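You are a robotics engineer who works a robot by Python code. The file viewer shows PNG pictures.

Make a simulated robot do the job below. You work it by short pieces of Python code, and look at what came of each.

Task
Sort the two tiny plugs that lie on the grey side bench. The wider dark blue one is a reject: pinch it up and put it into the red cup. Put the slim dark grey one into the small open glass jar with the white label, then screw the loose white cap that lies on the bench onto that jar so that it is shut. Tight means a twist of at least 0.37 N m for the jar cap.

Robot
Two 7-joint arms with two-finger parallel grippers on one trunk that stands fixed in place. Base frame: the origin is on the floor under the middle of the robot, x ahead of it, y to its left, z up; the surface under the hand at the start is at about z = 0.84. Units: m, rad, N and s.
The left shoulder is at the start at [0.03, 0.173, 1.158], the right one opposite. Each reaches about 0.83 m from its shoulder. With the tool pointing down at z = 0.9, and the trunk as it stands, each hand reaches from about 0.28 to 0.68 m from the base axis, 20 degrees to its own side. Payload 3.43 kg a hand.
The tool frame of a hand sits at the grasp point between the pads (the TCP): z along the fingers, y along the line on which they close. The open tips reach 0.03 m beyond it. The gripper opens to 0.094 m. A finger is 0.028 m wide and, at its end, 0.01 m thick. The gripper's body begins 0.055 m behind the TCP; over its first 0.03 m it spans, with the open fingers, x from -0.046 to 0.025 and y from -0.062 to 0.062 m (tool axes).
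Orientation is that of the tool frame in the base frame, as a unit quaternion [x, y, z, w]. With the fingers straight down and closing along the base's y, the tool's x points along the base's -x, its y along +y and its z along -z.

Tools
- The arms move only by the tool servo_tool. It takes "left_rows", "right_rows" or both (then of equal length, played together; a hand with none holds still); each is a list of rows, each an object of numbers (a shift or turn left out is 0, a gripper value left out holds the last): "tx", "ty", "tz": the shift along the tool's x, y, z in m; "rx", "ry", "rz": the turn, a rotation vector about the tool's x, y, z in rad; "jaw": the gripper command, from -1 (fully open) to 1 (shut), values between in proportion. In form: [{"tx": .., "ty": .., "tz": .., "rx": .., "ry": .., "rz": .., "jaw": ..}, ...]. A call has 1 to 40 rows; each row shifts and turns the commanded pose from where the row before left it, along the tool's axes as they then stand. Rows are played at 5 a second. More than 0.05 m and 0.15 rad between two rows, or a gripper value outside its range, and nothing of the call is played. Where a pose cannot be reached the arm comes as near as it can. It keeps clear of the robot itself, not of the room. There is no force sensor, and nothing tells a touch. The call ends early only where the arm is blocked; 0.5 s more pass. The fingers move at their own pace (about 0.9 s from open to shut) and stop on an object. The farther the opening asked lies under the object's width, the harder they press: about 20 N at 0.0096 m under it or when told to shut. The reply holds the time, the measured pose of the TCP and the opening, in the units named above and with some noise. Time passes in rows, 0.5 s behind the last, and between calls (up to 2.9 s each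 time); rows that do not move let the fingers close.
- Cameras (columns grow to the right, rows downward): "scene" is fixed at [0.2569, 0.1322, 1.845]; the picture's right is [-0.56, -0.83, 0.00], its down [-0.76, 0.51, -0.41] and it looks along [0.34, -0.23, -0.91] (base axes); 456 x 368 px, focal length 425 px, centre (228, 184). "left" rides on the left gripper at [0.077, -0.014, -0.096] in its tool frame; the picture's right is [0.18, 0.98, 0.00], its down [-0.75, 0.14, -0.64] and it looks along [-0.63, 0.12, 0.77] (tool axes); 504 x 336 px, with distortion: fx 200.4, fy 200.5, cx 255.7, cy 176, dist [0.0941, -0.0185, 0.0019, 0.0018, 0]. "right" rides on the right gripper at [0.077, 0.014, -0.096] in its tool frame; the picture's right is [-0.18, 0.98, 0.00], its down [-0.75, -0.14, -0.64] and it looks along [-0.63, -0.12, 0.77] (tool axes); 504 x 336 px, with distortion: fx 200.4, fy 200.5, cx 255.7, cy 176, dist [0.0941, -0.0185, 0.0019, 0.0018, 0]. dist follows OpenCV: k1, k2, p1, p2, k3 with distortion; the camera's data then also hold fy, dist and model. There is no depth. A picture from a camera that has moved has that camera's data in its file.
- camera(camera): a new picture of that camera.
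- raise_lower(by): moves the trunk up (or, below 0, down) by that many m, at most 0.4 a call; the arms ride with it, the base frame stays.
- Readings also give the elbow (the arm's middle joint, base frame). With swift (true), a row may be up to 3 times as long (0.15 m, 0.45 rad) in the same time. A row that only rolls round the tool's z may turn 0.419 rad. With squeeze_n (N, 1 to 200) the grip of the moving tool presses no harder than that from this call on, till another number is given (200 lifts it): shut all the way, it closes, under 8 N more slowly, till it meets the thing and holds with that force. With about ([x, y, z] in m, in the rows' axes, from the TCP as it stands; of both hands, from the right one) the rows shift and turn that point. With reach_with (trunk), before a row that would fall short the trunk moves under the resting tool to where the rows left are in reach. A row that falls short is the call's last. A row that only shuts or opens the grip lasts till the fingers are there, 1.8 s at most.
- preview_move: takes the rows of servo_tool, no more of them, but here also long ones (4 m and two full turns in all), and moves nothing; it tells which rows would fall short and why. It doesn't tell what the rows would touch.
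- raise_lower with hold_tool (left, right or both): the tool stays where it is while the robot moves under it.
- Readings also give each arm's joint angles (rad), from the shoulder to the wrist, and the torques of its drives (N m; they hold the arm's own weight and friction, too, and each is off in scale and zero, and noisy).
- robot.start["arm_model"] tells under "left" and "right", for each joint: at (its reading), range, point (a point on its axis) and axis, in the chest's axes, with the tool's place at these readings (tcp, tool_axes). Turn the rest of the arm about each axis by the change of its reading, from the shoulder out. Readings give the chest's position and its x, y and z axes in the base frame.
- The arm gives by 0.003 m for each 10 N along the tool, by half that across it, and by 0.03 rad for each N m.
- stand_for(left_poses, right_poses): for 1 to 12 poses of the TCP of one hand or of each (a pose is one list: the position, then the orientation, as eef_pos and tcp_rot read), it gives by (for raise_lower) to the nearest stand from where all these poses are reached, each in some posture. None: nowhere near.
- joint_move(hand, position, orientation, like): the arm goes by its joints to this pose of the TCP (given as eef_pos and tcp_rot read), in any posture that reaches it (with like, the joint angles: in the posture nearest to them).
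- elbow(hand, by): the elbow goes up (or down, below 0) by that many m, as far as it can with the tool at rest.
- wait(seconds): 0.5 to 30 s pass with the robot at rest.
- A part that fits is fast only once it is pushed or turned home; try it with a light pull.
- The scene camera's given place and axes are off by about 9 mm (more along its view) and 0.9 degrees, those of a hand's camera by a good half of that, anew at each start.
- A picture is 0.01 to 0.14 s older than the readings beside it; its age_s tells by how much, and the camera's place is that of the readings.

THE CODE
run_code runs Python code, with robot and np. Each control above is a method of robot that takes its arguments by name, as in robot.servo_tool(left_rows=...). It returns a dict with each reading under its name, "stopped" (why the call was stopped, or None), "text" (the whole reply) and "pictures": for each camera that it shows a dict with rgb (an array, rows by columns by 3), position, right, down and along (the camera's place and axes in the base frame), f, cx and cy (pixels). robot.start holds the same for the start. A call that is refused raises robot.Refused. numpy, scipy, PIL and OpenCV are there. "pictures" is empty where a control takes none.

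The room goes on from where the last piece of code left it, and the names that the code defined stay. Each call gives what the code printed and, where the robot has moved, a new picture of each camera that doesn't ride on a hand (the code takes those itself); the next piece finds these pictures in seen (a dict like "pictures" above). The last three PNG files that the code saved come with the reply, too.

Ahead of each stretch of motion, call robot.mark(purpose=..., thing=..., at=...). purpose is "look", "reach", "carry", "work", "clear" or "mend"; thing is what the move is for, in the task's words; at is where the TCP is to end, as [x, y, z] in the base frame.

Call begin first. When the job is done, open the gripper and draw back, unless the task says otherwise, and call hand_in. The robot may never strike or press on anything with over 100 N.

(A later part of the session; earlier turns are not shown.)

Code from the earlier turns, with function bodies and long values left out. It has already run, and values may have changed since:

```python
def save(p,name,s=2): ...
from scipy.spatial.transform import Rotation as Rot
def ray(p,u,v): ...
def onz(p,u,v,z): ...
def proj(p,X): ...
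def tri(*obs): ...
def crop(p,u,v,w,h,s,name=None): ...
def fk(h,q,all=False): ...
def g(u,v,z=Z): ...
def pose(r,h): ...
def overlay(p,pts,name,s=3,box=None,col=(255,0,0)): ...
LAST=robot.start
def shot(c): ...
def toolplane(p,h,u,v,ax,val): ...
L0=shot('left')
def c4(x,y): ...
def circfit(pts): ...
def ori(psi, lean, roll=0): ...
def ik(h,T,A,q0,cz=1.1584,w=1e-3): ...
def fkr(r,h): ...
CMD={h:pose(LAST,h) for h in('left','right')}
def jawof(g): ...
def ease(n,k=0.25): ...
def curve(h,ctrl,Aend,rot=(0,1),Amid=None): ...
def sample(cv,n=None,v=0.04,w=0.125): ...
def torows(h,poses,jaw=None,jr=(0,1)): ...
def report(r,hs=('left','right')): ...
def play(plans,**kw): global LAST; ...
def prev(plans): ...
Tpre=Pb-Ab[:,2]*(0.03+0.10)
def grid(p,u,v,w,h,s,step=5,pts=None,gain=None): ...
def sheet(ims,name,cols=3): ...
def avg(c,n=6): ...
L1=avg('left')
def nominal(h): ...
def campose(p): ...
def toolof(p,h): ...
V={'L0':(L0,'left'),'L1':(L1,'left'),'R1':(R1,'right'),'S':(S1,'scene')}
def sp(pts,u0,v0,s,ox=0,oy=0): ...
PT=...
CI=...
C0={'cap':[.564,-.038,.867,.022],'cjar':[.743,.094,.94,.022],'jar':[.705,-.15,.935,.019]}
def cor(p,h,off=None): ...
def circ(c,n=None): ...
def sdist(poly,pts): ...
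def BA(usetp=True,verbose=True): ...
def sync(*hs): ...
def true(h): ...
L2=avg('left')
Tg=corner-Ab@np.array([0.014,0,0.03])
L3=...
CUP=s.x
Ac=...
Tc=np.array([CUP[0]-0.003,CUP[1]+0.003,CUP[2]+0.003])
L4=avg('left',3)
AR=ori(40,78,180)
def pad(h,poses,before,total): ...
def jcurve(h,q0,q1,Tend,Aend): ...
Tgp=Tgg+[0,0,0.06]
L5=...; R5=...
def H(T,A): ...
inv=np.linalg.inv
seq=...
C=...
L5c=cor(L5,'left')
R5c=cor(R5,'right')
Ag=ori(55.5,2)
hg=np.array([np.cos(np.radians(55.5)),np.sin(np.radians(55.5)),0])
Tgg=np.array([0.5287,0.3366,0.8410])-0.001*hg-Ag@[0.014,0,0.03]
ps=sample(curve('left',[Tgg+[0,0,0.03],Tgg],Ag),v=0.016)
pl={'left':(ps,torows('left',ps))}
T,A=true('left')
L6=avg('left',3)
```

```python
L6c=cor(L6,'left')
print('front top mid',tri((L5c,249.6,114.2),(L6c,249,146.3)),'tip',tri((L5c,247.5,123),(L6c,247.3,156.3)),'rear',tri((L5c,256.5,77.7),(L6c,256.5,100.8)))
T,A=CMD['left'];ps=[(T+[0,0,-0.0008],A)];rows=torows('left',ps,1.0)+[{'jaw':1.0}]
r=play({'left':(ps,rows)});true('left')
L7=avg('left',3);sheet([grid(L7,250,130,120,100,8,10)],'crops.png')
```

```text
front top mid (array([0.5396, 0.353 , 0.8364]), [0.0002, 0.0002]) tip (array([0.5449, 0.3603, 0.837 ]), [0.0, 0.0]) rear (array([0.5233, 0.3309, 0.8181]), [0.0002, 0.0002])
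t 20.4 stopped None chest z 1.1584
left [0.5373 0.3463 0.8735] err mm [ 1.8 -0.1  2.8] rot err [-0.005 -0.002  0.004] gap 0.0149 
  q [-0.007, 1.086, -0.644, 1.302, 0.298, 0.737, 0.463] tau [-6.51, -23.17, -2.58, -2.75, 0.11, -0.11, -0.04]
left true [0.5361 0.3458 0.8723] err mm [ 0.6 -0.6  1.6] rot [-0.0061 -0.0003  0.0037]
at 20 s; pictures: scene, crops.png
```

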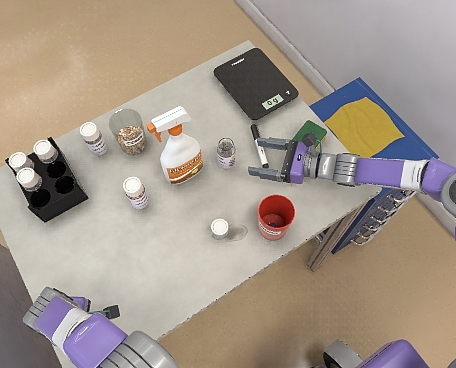

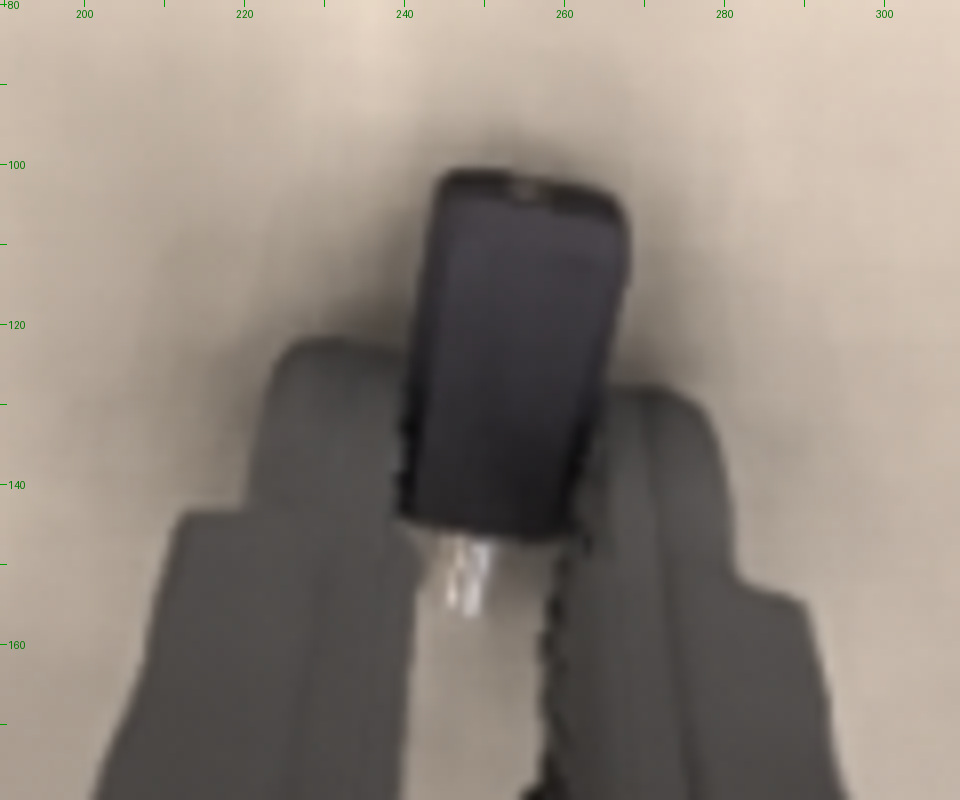

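```python
JAR=np.array([0.7226,-0.1537]);RIM=0.9324
for psi,lean in[(-32,50),(-32,58),(-38,58)]:
    Ad=ori(psi,lean);hd=np.array([np.cos(np.radians(psi)),np.sin(np.radians(psi)),0])
    Td=np.array([*JAR,RIM+0.004])+0.003*hd-Ad@[0.014,0,0.03];Tdp=Td+[0,0,0.03]-0.005*hd
    T0,A0=CMD['left']
    cv=curve('left',[T0+[0,0,0.17],[0.53,0.08,1.05],Tdp-0.12*hd+[0,0,0.04],Tdp],Ad,rot=(0.05,0.9))
    ps=sample(cv,v=0.04);q=np.array(LAST['left_joint angles']);print(psi,lean,len(ps))
    for i,(t,a) in enumerate(ps+[(Td,Ad)]):
        q,e=ik('left',t,a,q)
        if i%3==0 or i>=len(ps)-1: print(' ',(t+a@[0,0,.03]).round(3),q.round(2),round(e,4))
```

```text
-32 50 23
  [0.536 0.347 0.847] [-0.01  1.07 -0.64  1.32  0.3   0.73  0.46] 0.0
  [0.537 0.331 0.903] [-0.11  0.94 -0.67  1.42  0.26  0.74  0.45] 0.0
  [0.546 0.255 0.966] [-0.34  0.76 -0.67  1.65  0.18  0.57  0.38] 0.0
  [0.563 0.162 0.995] [-0.49  0.69 -0.59  1.8   0.1   0.33  0.29] 0.0
  [0.588 0.07  1.007] [-0.53  0.72 -0.46  1.82  0.03  0.12  0.17] 0.0
  [ 0.624 -0.027  1.008] [-0.5   0.85 -0.29  1.68 -0.09 -0.03  0.05] 0.0
  [ 0.68  -0.116  0.995] [-0.42  1.09 -0.12  1.32 -0.22  0.01 -0.07] 0.0
  [ 0.723 -0.154  0.979] [-0.4   1.32 -0.07  0.9  -0.22  0.2  -0.09] 0.0
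  [ 0.729 -0.157  0.977] [-0.39  1.35 -0.06  0.84 -0.22  0.23 -0.1 ] 0.0
  [ 0.733 -0.16   0.947] [-0.37  1.44 -0.04  0.76 -0.22  0.22 -0.12] 0.0
-32 58 23
  [0.536 0.347 0.847] [-0.01  1.07 -0.64  1.32  0.3   0.73  0.46] 0.0
  [0.537 0.331 0.903] [-0.11  0.94 -0.67  1.43  0.26  0.73  0.44] 0.0
  [0.547 0.254 0.967] [-0.34  0.74 -0.66  1.69  0.18  0.51  0.38] 0.0
  [0.564 0.162 0.996] [-0.49  0.67 -0.59  1.86  0.11  0.23  0.28] 0.0
  [0.588 0.072 1.008] [-0.52  0.71 -0.45  1.9   0.02 -0.04  0.18] 0.0
  [ 0.623 -0.024  1.009] [-0.5   0.85 -0.31  1.78 -0.13 -0.24  0.09] 0.0
  [ 0.678 -0.114  0.996] [-0.43  1.08 -0.17  1.43 -0.3  -0.24  0.04] 0.0
  [ 0.722 -0.153  0.98 ] [-0.39  1.29 -0.09  1.07 -0.33 -0.07  0.03] 0.0
  [ 0.727 -0.157  0.978] [-0.38  1.31 -0.08  1.01 -0.34 -0.05  0.03] 0.0
  [ 0.731 -0.159  0.948] [-0.36  1.4  -0.06  0.94 -0.35 -0.06  0.02] 0.0
-38 58 24
  [0.536 0.347 0.847] [-0.01  1.07 -0.64  1.32  0.3   0.73  0.46] 0.0
  [0.537 0.333 0.9  ] [-0.1   0.94 -0.67  1.42  0.26  0.73  0.44] 0.0
  [0.547 0.261 0.964] [-0.31  0.74 -0.65  1.67  0.19  0.53  0.35] 0.0
  [0.563 0.175 0.993] [-0.42  0.66 -0.54  1.84  0.12  0.27  0.23] 0.0
  [0.585 0.091 1.006] [-0.4   0.66 -0.36  1.89  0.03  0.02  0.1 ] 0.0
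  [0.616 0.003 1.01 ] [-0.33  0.77 -0.16  1.81 -0.14 -0.17 -0.01] 0.0
  [ 0.665 -0.09   1.001] [-0.25  1.    0.03  1.52 -0.36 -0.2  -0.1 ] 0.0
  [ 0.713 -0.145  0.984] [-0.23  1.24  0.15  1.12 -0.45 -0.04 -0.13] 0.0
  [ 0.727 -0.157  0.978] [-0.22  1.33  0.2   0.98 -0.47  0.03 -0.16] 0.0
  [ 0.731 -0.16   0.948] [-0.2   1.41  0.23  0.9  -0.49  0.03 -0.18] 0.0
at 20 s; pictures: none, as the robot has not moved
```

```python
psi,lean=-33,56
Ad=ori(psi,lean);hd=np.array([np.cos(np.radians(psi)),np.sin(np.radians(psi)),0])
Td=np.array([*JAR,RIM+0.004])+0.003*hd-Ad@[0.014,0,0.03];Tdp=Td+[0,0,0.028]-0.003*hd
T0,A0=CMD['left']
cv=curve('left',[T0+[0,0,0.17],[0.53,0.08,1.05],Tdp-0.12*hd+[0,0,0.04],Tdp],Ad,rot=(0.05,0.9))
ps=sample(cv,v=0.04);pl={'left':(ps,torows('left',ps))}
q=prev(pl)
if 'every row' in q['text']:
    robot.mark(purpose='carry',thing='slim dark grey plug',at=[float(x) for x in Td])
    r=play(pl);true('left')
    L8=avg('left',4);R8=avg('right',4);S8=avg('scene',3);save(L8,'left.png');save(R8,'right.png');save(S8,'scene.png',3)
```

```text
every row is in reach
t 25.4 stopped None chest z 1.1584
left [ 0.7107 -0.1442  0.9933] err mm [2.4 0.2 0.5] rot err [-0.001  0.006  0.   ] gap 0.0149 
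  q [-0.351, 1.342, -0.005, 0.925, -0.325, 0.063, -0.058] tau [-6.88, -27.62, 1.09, -3.61, 0.1, -0.8, -0.04]
left true [ 0.7084 -0.1455  0.9926] err mm [ 0.1 -1.1 -0.2] rot [-0.0001  0.0079 -0.0011]
at 25 s; pictures: scene, left.png, right.png, scene.png
```

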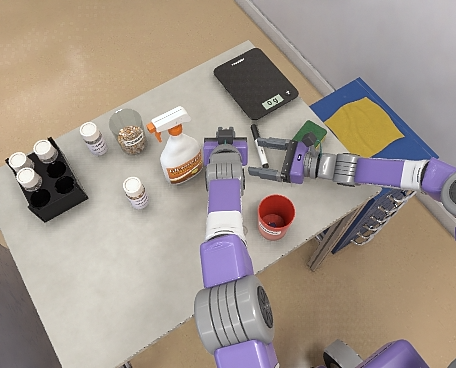

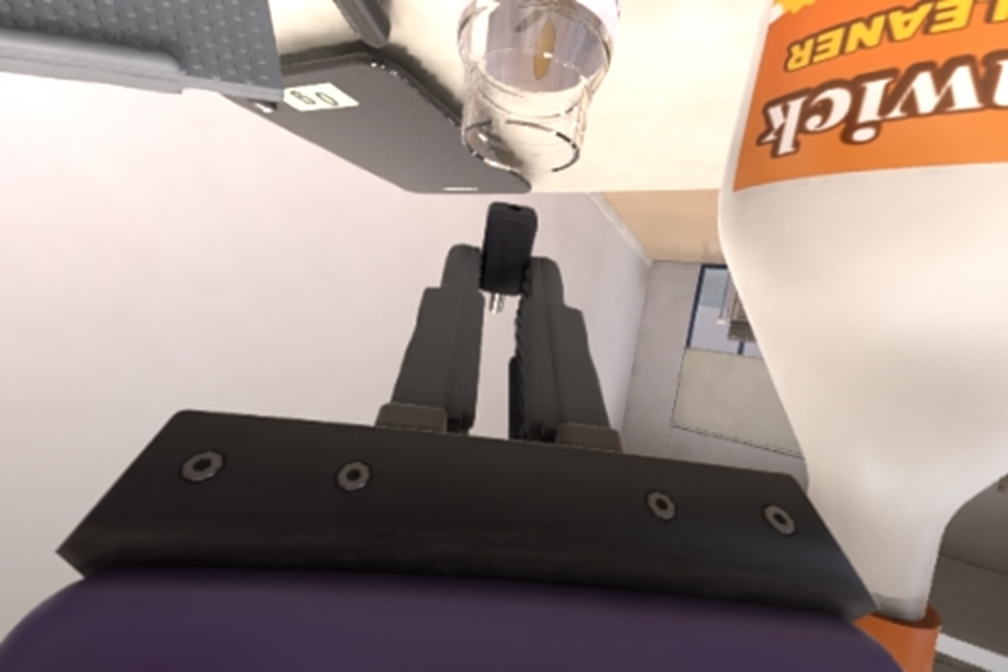

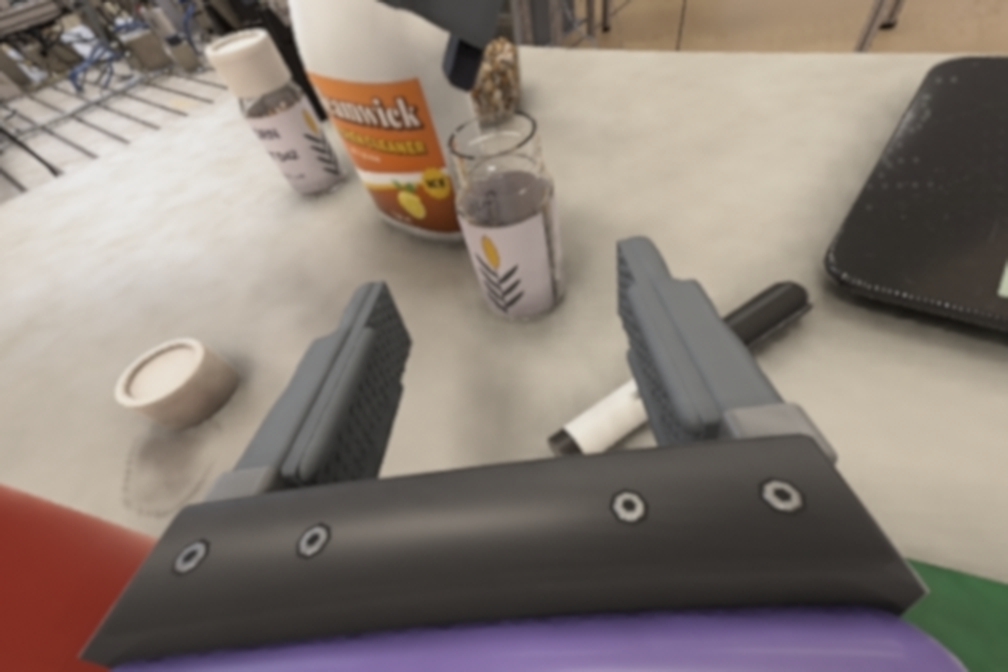

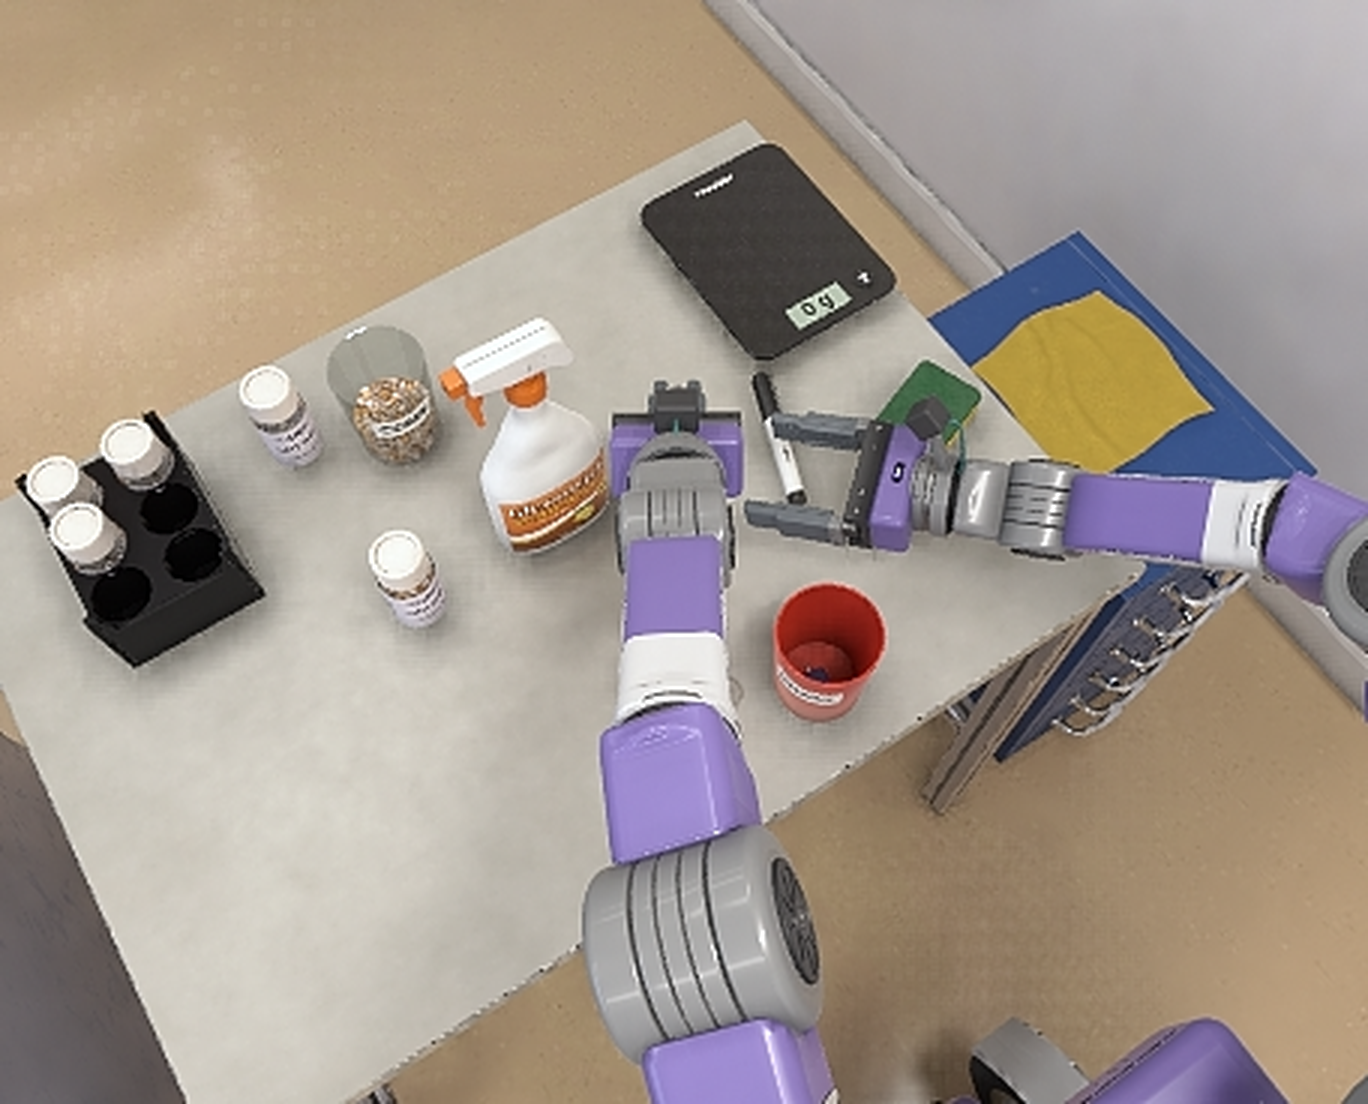

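```python
L8c=cor(L8,'left');R8c=cor(R8,'right');TL,AL=toolof(L8,'left');TR,AR8=toolof(R8,'right')
plug=[TL+AL@np.array([x,y,z]) for x in(-.002,.028) for y in(-.0075,.0075) for z in(.025,.0315)]
fing=[TL+AL@np.array([x,y,.03]) for x in(-.014,.014) for y in(-.0175,.0175)]
rf=[TR+AR8@np.array([x,y,.03]) for x in(-.014,.014) for y in(-.038,-.048)]
pts=np.vstack([circ([*JAR,RIM,.0181])[::12],plug,fing])
sheet([grid(L8,260,75,110,130,7,10,proj(L8c,pts)),grid(R8,245,55,110,110,7,10,proj(R8c,pts)),grid(L8,110,30,100,60,7,10,proj(L8c,np.array(rf)))],'crops.png')
```

```text
at 25 s; pictures: none, as the robot has not moved
```

View /workdir/runs/start0/crops.png

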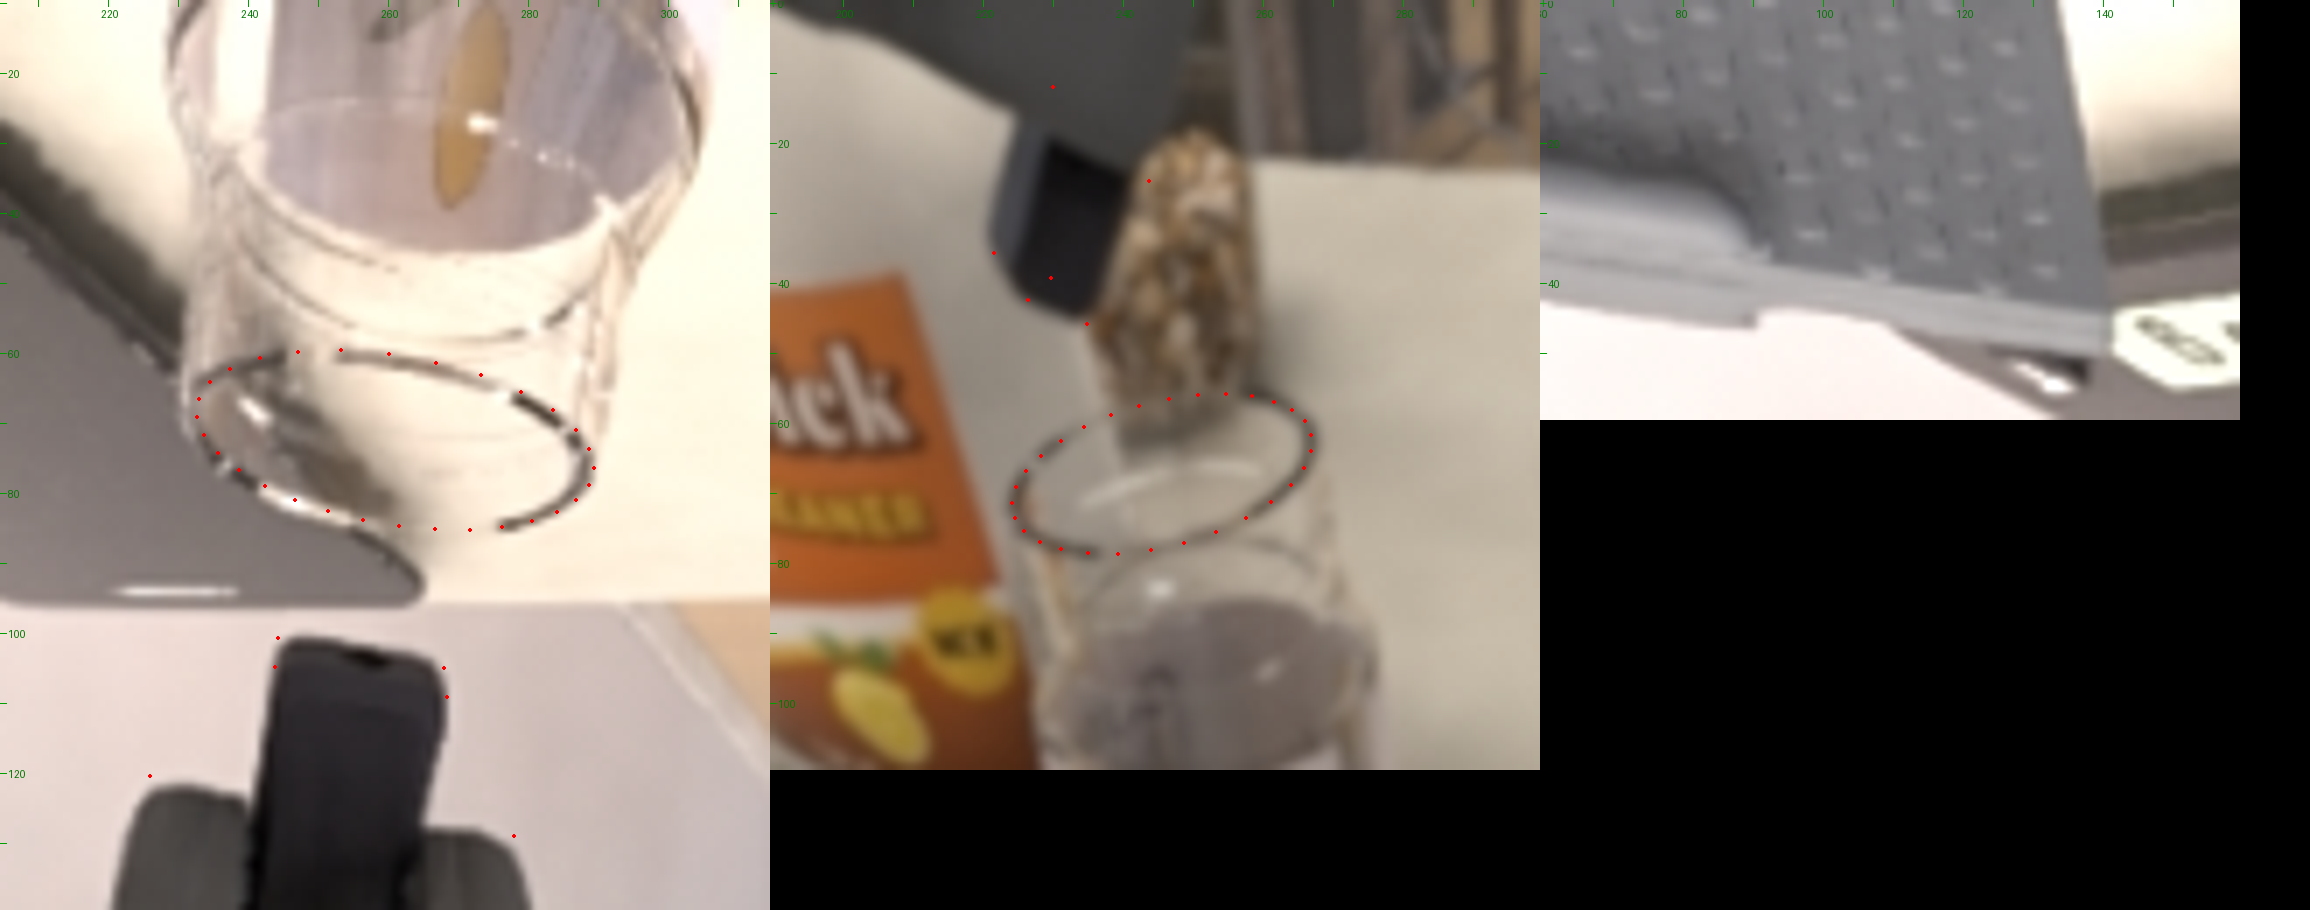

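```python
Td=np.array([*JAR,RIM+0.0035])+0.0015*hd-Ad@[0.014,0,0.03]+np.array([0,0.0007,0])
ps=sample(curve('left',[Td],Ad),v=0.009);pl={'left':(ps,torows('left',ps))};print(len(ps))
robot.mark(purpose='carry',thing='slim dark grey plug',at=[float(x) for x in Td])
r=play(pl);T,A=true('left')
for x,z in[(.028,.025),(.028,.0315),(.014,.03),(-.011,.028)]: print((T+A@[x,0,z]-[*JAR,RIM])@np.array([hd,np.cross([0,0,1],hd),[0,0,1]]).T*1e3)
L9=avg('left',3);R9=avg('right',3)
sheet([grid(L9,255,100,110,110,7,10),grid(R9,245,55,110,110,7,10)],'crops.png')
```

```text
5
t 26.7 stopped None chest z 1.1583
left [ 0.7114 -0.1443  0.9637] err mm [ 1.8  0.2 -0.6] rot err [-0.001  0.006  0.   ] gap 0.0149 
  q [-0.328, 1.405, 0.003, 0.885, -0.333, 0.037, -0.07] tau [-7.02, -27.8, 0.97, -3.72, 0.14, -0.84, -0.04]
left true [ 0.711  -0.1449  0.9641] err mm [ 1.4 -0.4 -0.2] rot [-0.0031  0.0093  0.0022]
[-9.78972617  1.18174955 -5.57446746]
[-4.43493403  1.20182672 -9.25900243]
[2.26536206 1.16727357 3.12464963]
[14.78919328  1.10766747 24.85366476]
at 27 s; pictures: scene, crops.png
```

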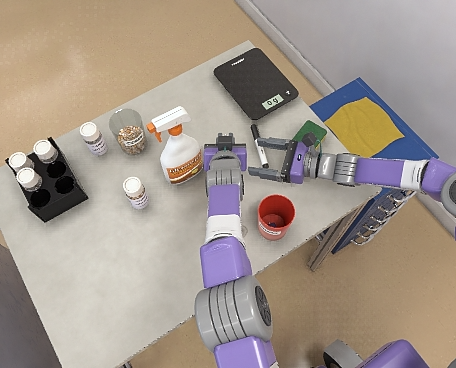

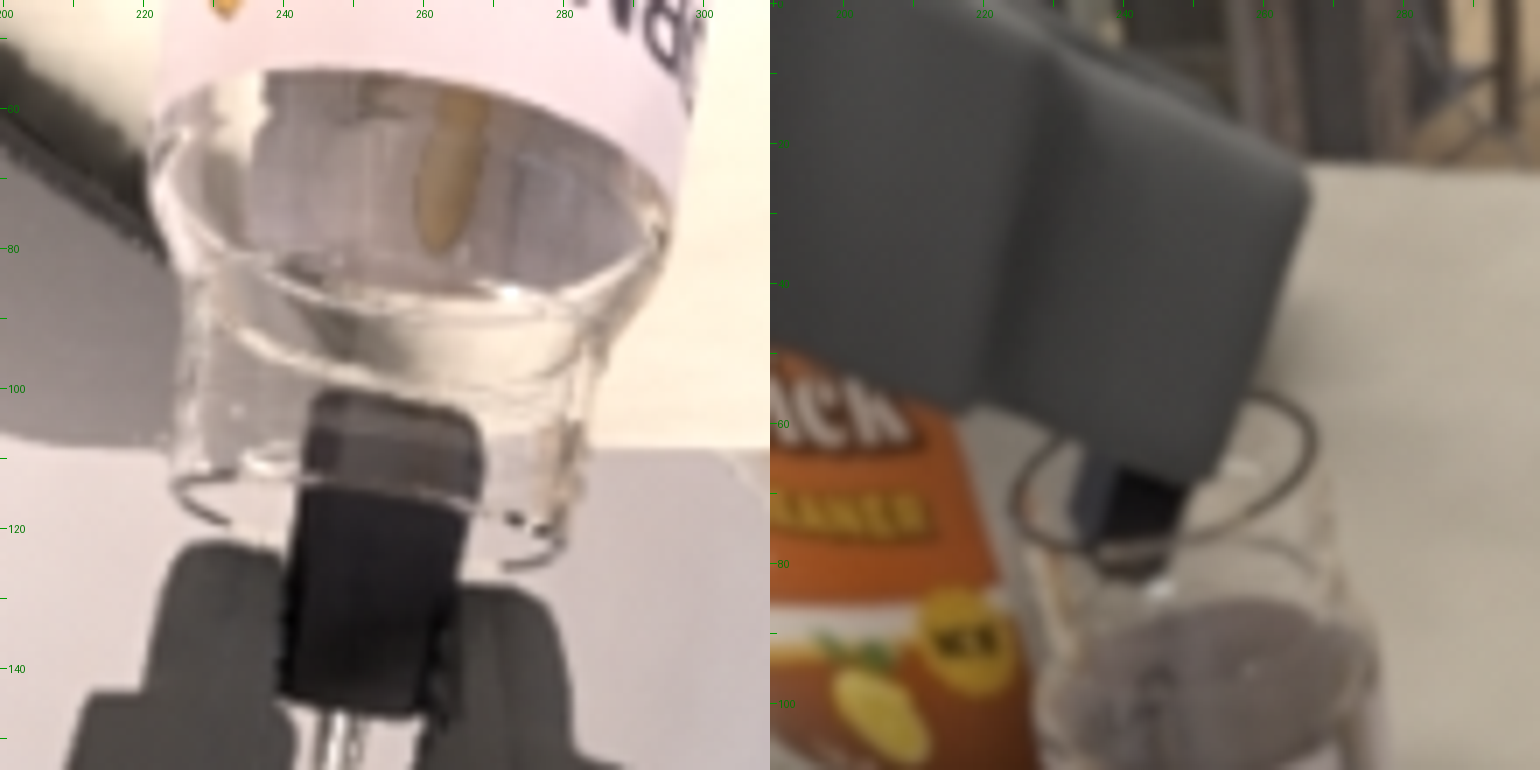

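```python
robot.mark(purpose='clear',thing='slim dark grey plug',at=[float(x) for x in Td])
r=play({'left':([],[{'jaw':jawof(0.026)}])})
L10=avg('left',3);R10=avg('right',3)
sheet([grid(L10,255,80,160,160,5,10),grid(R10,250,100,130,160,5,10),grid(R9,250,100,130,160,5,10)],'crops.png');save(L10,'left.png')
```

```text
t 27.5 stopped None chest z 1.1584
left [ 0.7114 -0.1443  0.9636] err mm [ 1.8  0.2 -0.7] rot err [-0.001  0.007  0.   ] gap 0.0261 
  q [-0.328, 1.405, 0.003, 0.885, -0.333, 0.037, -0.07] tau [-7.3, -27.86, 0.97, -3.54, 0.17, -0.77, -0.02]
at 28 s; pictures: scene, left.png
```

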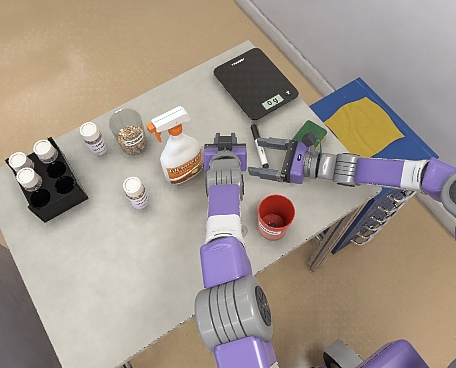

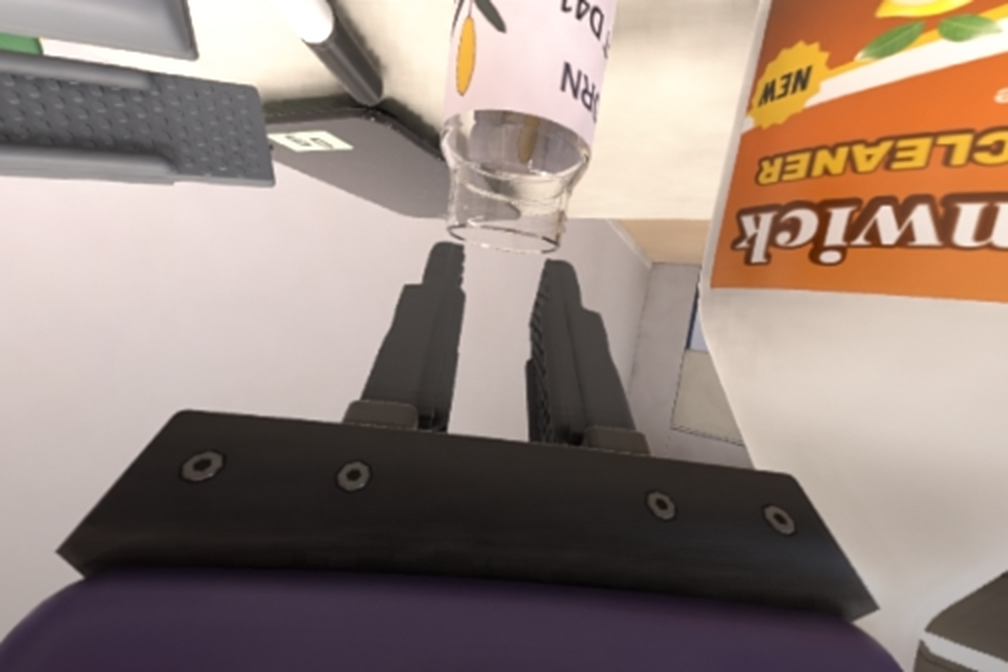

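View /workdir/runs/start0/crops.png

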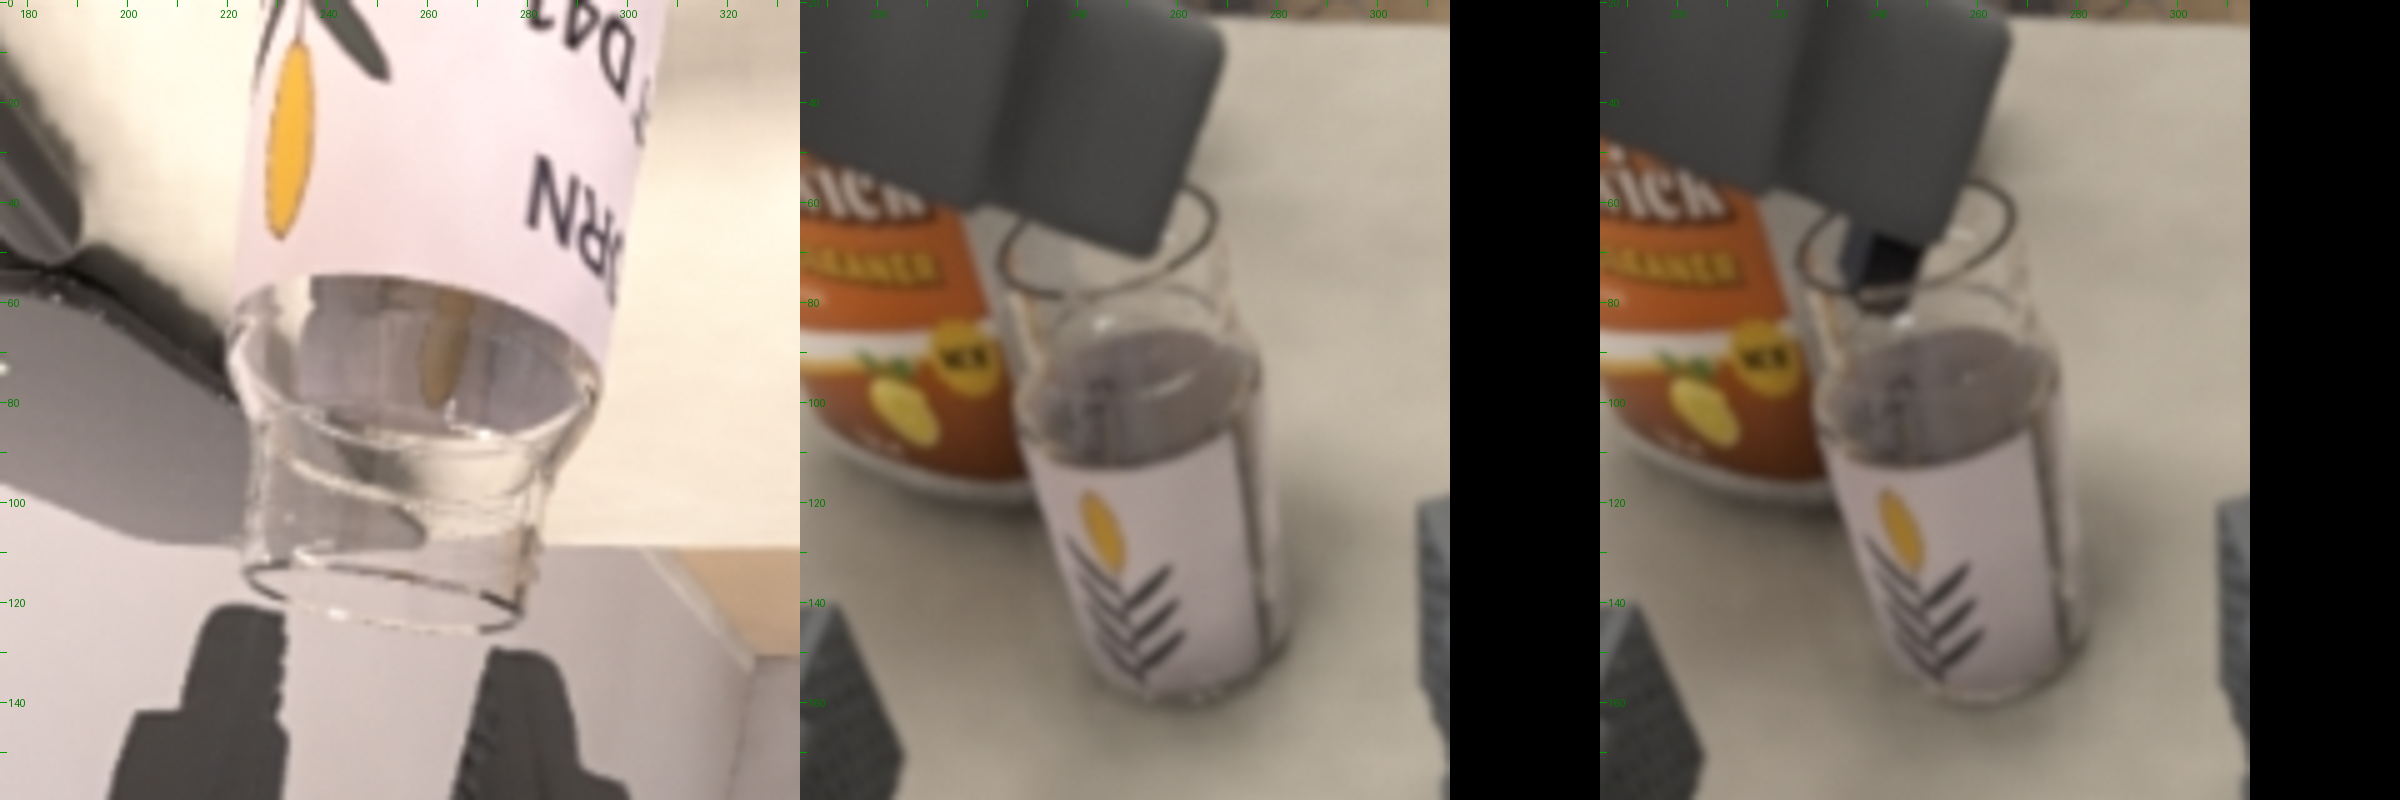

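```python
def handpts(T,A,h,gap):
    s=1 if h=='left' else -1;P=[]
    def box(x,y,z,n=4):
        for a in np.linspace(*x,n):
            for b in np.linspace(*y,n+2):
                for c in np.linspace(*z,n): P.append([a,b,c])
    g=gap/2
    for k in(1,-1):
        box((-.014,.014),(k*g,k*(g+.01)),(0,.03),3);box((-.014,.014),(k*g,k*(g+.016)),(-.055,0),4)
    box((-.025,.025),(-.05,.05),(-.11,-.055),6);box((-.046,-.02),(-.02,.02),(-.1,-.055))
    Rm=nominal(h)[1];c=np.array([.073,-.0136*s,-.092])
    for a in(-.014,0,.014):
        for b in(-.014,0,.014):
            for d in(-.028,-.014,0.002): P.append(c+Rm@[a,b,d])
    for t in np.linspace(0,1,6): P.append(np.array([.04,-.005*s,-.14])*(1-t)+t*np.array([.09,-.016*s,-.115]))
    for t in np.linspace(0,6.28,16):
        for z in(-.12,-.15,-.18,-.21,-.24): P.append([.045*np.cos(t),.045*np.sin(t),z])
    return T+np.array(P)@A.T
from scipy.spatial import cKDTree
def mind(a,b): return cKDTree(a).query(b)[0].min()
CAP=np.array(C0['cap']);print(CAP)
Tcap=np.array([CAP[0],CAP[1],0.840+0.0075+0.03]);Tcp=Tcap+[0,0,0.045]
HC=138
def Af(w): return ori(-33,56*(1-min(1,w/0.6))**1.3,-(HC+33)*w)
T0,A0=CMD['left']
cv=curve('left',[T0-0.03*hd+[0,0,0.05],Tcp+[0.01,0.0,0.10],Tcp],Af,rot=(0.0,0.97))
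psL=sample(cv,w=0.145);N=len(psL)
TRg=np.array([*JAR,0.840+0.051])-0.016*AR[:,2]
psR=pad('right',sample(curve('right',[TRg-0.04*AR[:,2]+[0,0,0.002],TRg],AR),n=11),N-11,N)
q=np.array(LAST['left_joint angles'])
cupp=np.vstack([circ([*CUP[:2],z,.041])[::10] for z in(.949,.92)]);jarp=circ([*JAR,RIM,.019])[::10]
for (t,a),(t2,a2) in zip(psL,psR):
    q,e=ik('left',t,a,q);hl=handpts(t,a,'left',.06)
    print(t.round(3),q.round(2),'R',round(mind(hl,handpts(t2,a2,'right',.076)),3),'cup',round(mind(hl,cupp),3),'jar',round(mind(hl,jarp),3))
pl={'left':(psL,torows('left',psL,jawof(0.066),(0.35,0.55))),'right':(psR,torows('right',psR))}
print(max(np.linalg.norm([r['rx'],r['ry'],r['rz']]) for h in pl for r in pl[h][1]))
prev(pl)
for Wp,psi in[((.55,-.04),40),((.55,-.04),55),((.555,-.05),65)]:
    A=ori(psi,78,180);zb=0.955;Tr=np.array([*Wp,zb+.051])-.016*A[:,2]
    qr,e=ik('right',Tr,A,np.array(LAST['right_joint angles']));print(Wp,psi,qr.round(2),round(e,4),(fk('right',qr,True)[2][3]+[0,0,1.158]).round(3))
    Tl=np.array([*Wp,zb+.1018-.0246+.0075+.03]);ql,e=ik('left',Tl,ori(HC,0),q);print('  ',ql.round(2),round(e,4))
    print('  ',[round(mind(handpts(Tl,ori(hh,0),'left',.044),handpts(Tr,A,'right',.047)),3) for hh in range(HC,-200,-20)],'cup',mind(handpts(Tr,A,'right',.047),cupp))
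```

```text
[ 0.56834613 -0.03383043  0.86461573  0.021503  ]
[ 0.708 -0.144  0.966] [-0.34  1.39 -0.01  0.92 -0.32  0.03 -0.05] R 0.042 cup 0.046 jar 0.012
[ 0.706 -0.142  0.97 ] [-0.34  1.37 -0.01  0.93 -0.3   0.06 -0.03] R 0.044 cup 0.042 jar 0.014
[ 0.703 -0.14   0.974] [-0.35  1.35 -0.02  0.93 -0.27  0.11  0.  ] R 0.048 cup 0.04 jar 0.016
[ 0.699 -0.137  0.979] [-0.37  1.33 -0.04  0.94 -0.24  0.17  0.05] R 0.053 cup 0.041 jar 0.02
[ 0.694 -0.133  0.984] [-0.38  1.31 -0.06  0.93 -0.2   0.25  0.12] R 0.055 cup 0.049 jar 0.026
[ 0.688 -0.128  0.988] [-0.4   1.3  -0.09  0.92 -0.16  0.34  0.2 ] R 0.055 cup 0.062 jar 0.034
[ 0.681 -0.123  0.992] [-0.42  1.29 -0.12  0.88 -0.12  0.46  0.3 ] R 0.056 cup 0.073 jar 0.044
[ 0.675 -0.117  0.994] [-0.44  1.3  -0.15  0.84 -0.09  0.58  0.42] R 0.057 cup 0.083 jar 0.049
[ 0.668 -0.112  0.997] [-0.45  1.31 -0.18  0.77 -0.06  0.7   0.53] R 0.058 cup 0.092 jar 0.052
[ 0.662 -0.107  0.998] [-0.46  1.33 -0.21  0.7  -0.04  0.82  0.65] R 0.059 cup 0.102 jar 0.055
[ 0.656 -0.102  0.999] [-0.46  1.37 -0.24  0.61 -0.03  0.95  0.77] R 0.061 cup 0.111 jar 0.056
[ 0.65  -0.097  1.   ] [-0.45  1.42 -0.26  0.49 -0.02  1.09  0.9 ] R 0.062 cup 0.105 jar 0.057
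[ 0.644 -0.092  1.   ] [-0.43  1.53 -0.27  0.24 -0.01  1.29  1.02] R 0.063 cup 0.097 jar 0.059
[ 0.638 -0.087  1.   ] [-0.43  1.53 -0.3   0.23  0.    1.34  1.15] R 0.064 cup 0.089 jar 0.063
[ 0.632 -0.082  0.999] [-0.43  1.53 -0.33  0.23  0.02  1.39  1.28] R 0.066 cup 0.083 jar 0.068
[ 0.626 -0.077  0.998] [-0.43  1.53 -0.36  0.23  0.05  1.44  1.41] R 0.069 cup 0.076 jar 0.073
[ 0.62  -0.072  0.996] [-0.44  1.54 -0.4   0.23  0.08  1.48  1.54] R 0.074 cup 0.071 jar 0.078
[ 0.613 -0.066  0.994] [-0.43  1.54 -0.42  0.23  0.1   1.5   1.68] R 0.08 cup 0.065 jar 0.085
[ 0.607 -0.061  0.991] [-0.44  1.51 -0.43  0.3   0.11  1.48  1.81] R 0.086 cup 0.061 jar 0.093
[ 0.6   -0.056  0.986] [-0.5   1.41 -0.45  0.56  0.13  1.34  1.93] R 0.092 cup 0.057 jar 0.102
[ 0.594 -0.051  0.981] [-0.52  1.36 -0.48  0.69  0.15  1.26  2.05] R 0.097 cup 0.053 jar 0.111
[ 0.588 -0.046  0.975] [-0.54  1.33 -0.5   0.79  0.17  1.2   2.18] R 0.103 cup 0.052 jar 0.122
[ 0.582 -0.042  0.967] [-0.56  1.31 -0.53  0.86  0.2   1.15  2.29] R 0.11 cup 0.048 jar 0.133
[ 0.578 -0.039  0.958] [-0.58  1.31 -0.55  0.92  0.23  1.11  2.39] R 0.116 cup 0.045 jar 0.135
[ 0.574 -0.037  0.95 ] [-0.59  1.31 -0.57  0.95  0.25  1.08  2.48] R 0.118 cup 0.044 jar 0.131
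[ 0.572 -0.035  0.942] [-0.59  1.32 -0.58  0.98  0.27  1.06  2.55] R 0.114 cup 0.044 jar 0.127
[ 0.57  -0.034  0.935] [-0.6   1.32 -0.59  0.99  0.29  1.04  2.6 ] R 0.109 cup 0.044 jar 0.123
[ 0.569 -0.034  0.928] [-0.6   1.33 -0.59  1.    0.3   1.02  2.63] R 0.105 cup 0.044 jar 0.12
[ 0.568 -0.034  0.922] [-0.59  1.34 -0.59  1.    0.3   1.01  2.63] R 0.1 cup 0.043 jar 0.116
0.1429730743965007
left hand would fall short: row 14 (row 14: the arm is stretched; short by 0.004 m and 0.087 rad; another posture of the arm reaches the last pose; with reach_with the robot looks for a place from which the rows are in reach)
(0.55, -0.04) 40 [ 0.41  0.88  0.34  2.1   2.36  0.83 -0.36] 0.0 [ 0.283 -0.326  1.292]
   [-0.72  1.1  -0.64  1.04  0.25  1.25  2.67] 0.0
   [np.float64(0.014), np.float64(0.013), np.float64(0.015), np.float64(0.015), np.float64(0.015), np.float64(0.017), np.float64(0.014), np.float64(0.016), np.float64(0.016), np.float64(0.014), np.float64(0.013), np.float64(0.015), np.float64(0.015), np.float64(0.015), np.float64(0.017), np.float64(0.014), np.float64(0.016)] cup 0.02679506270994225
(0.55, -0.04) 55 [0.7  1.   0.65 1.93 1.67 0.49 0.02] 0.0 [ 0.263 -0.383  1.24 ]
   [-0.72  1.1  -0.64  1.04  0.25  1.25  2.67] 0.0
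   [np.float64(0.014), np.float64(0.015), np.float64(0.016), np.float64(0.014), np.float64(0.017), np.float64(0.015), np.float64(0.014), np.float64(0.015), np.float64(0.013), np.float64(0.014), np.float64(0.015), np.float64(0.016), np.float64(0.014), np.float64(0.017), np.float64(0.015), np.float64(0.014), np.float64(0.015)] cup 0.026768542507587412
(0.555, -0.05) 65 [0.64 1.   0.55 1.75 1.16 0.63 0.52] 0.0 [ 0.271 -0.372  1.244]
   [-0.71  1.13 -0.64  0.96  0.25  1.28  2.69] 0.0
   [np.float64(0.014), np.float64(0.014), np.float64(0.014), np.float64(0.016), np.float64(0.017), np.float64(0.013), np.float64(0.015), np.float64(0.015), np.float64(0.015), np.float64(0.014), np.float64(0.014), np.float64(0.014), np.float64(0.016), np.float64(0.017), np.float64(0.013), np.float64(0.015), np.float64(0.015)] cup 0.026960902608805043
at 28 s; pictures: scene
```

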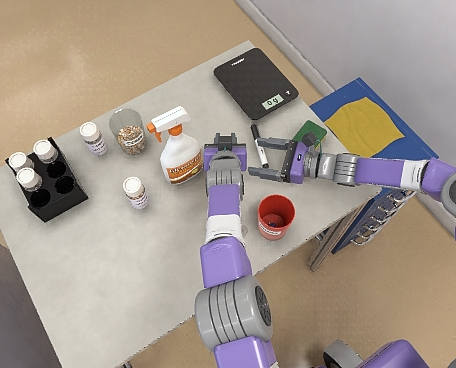

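```python
HC=145
Tcap=np.array([CAP[0],CAP[1],0.840+0.0085+0.03]);Tcp=Tcap+[0,0,0.04]
def Af(w): return ori(-33,56*(1-min(1,w/0.88)),-(HC+33)*w)
cv=curve('left',[T0-0.04*hd+[0,0,0.05],Tcp+[0.0,0.0,0.10],Tcp],Af,rot=(0.0,0.97))
psL=sample(cv,w=0.145);N=len(psL)
TRg=np.array([*JAR,0.840+0.0500])-0.016*AR[:,2]
psR=pad('right',sample(curve('right',[TRg-0.04*AR[:,2]+[0,0,0.002],TRg],AR),n=11),N-11,N)
q=np.array(LAST['left_joint angles']);out=[]
for (t,a),(t2,a2) in zip(psL,psR):
    q,e=ik('left',t,a,q);hl=handpts(t,a,'left',.06)
    out.append([q[3],mind(hl,handpts(t2,a2,'right',.076)),mind(hl,cupp),mind(hl,jarp)])
print(N,np.min(out,0).round(3),q.round(2))
pl={'left':(psL,torows('left',psL,jawof(0.064),(0.4,0.55))),'right':(psR,torows('right',psR))}
q=prev(pl)
if 'every row' in q['text']:
    robot.mark(purpose='reach',thing='loose white cap (left hand), small glass jar (right hand)',at=[float(x) for x in Tcp])
    r=play(pl);true('left');true('right')
    L11=avg('left',4);R11=avg('right',4);S11=avg('scene',4);save(L11,'left.png');save(R11,'right.png');save(S11,'scene.png',3)
```

```text
30 [0.917 0.042 0.035 0.012] [-0.67  1.41 -0.8   1.    0.55  1.05  2.64]
every row is in reach
t 34.2 stopped None chest z 1.1584
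left [ 0.5697 -0.0319  0.919 ] err mm [1.4 1.9 0.5] rot err [-0.002 -0.006 -0.003] gap 0.0638 
  q [-0.661, 1.417, -0.794, 0.984, 0.541, 1.065, 2.646] tau [-6.65, -26.25, -3.24, -2.85, 0.16, -0.18, -0.11]
right [ 0.71   -0.163   0.8935] err mm [-0.6  0.8  0.2] rot err [0.003 0.001 0.002] gap 0.0765 
  q [0.548, 1.457, 0.459, 0.944, 1.23, 0.621, 0.63] tau [-6.68, -16.95, 5.41, -3.08, 0.47, 0.79, 0.09]
left true [ 0.57   -0.0316  0.9182] err mm [ 1.7  2.2 -0.3] rot [-0.0001 -0.0042 -0.0049]
right true [ 0.7123 -0.1646  0.8904] err mm [ 1.7 -0.8 -2.9] rot [0.0002 0.0023 0.0016]
at 34 s; pictures: scene, left.png, right.png, scene.png
```

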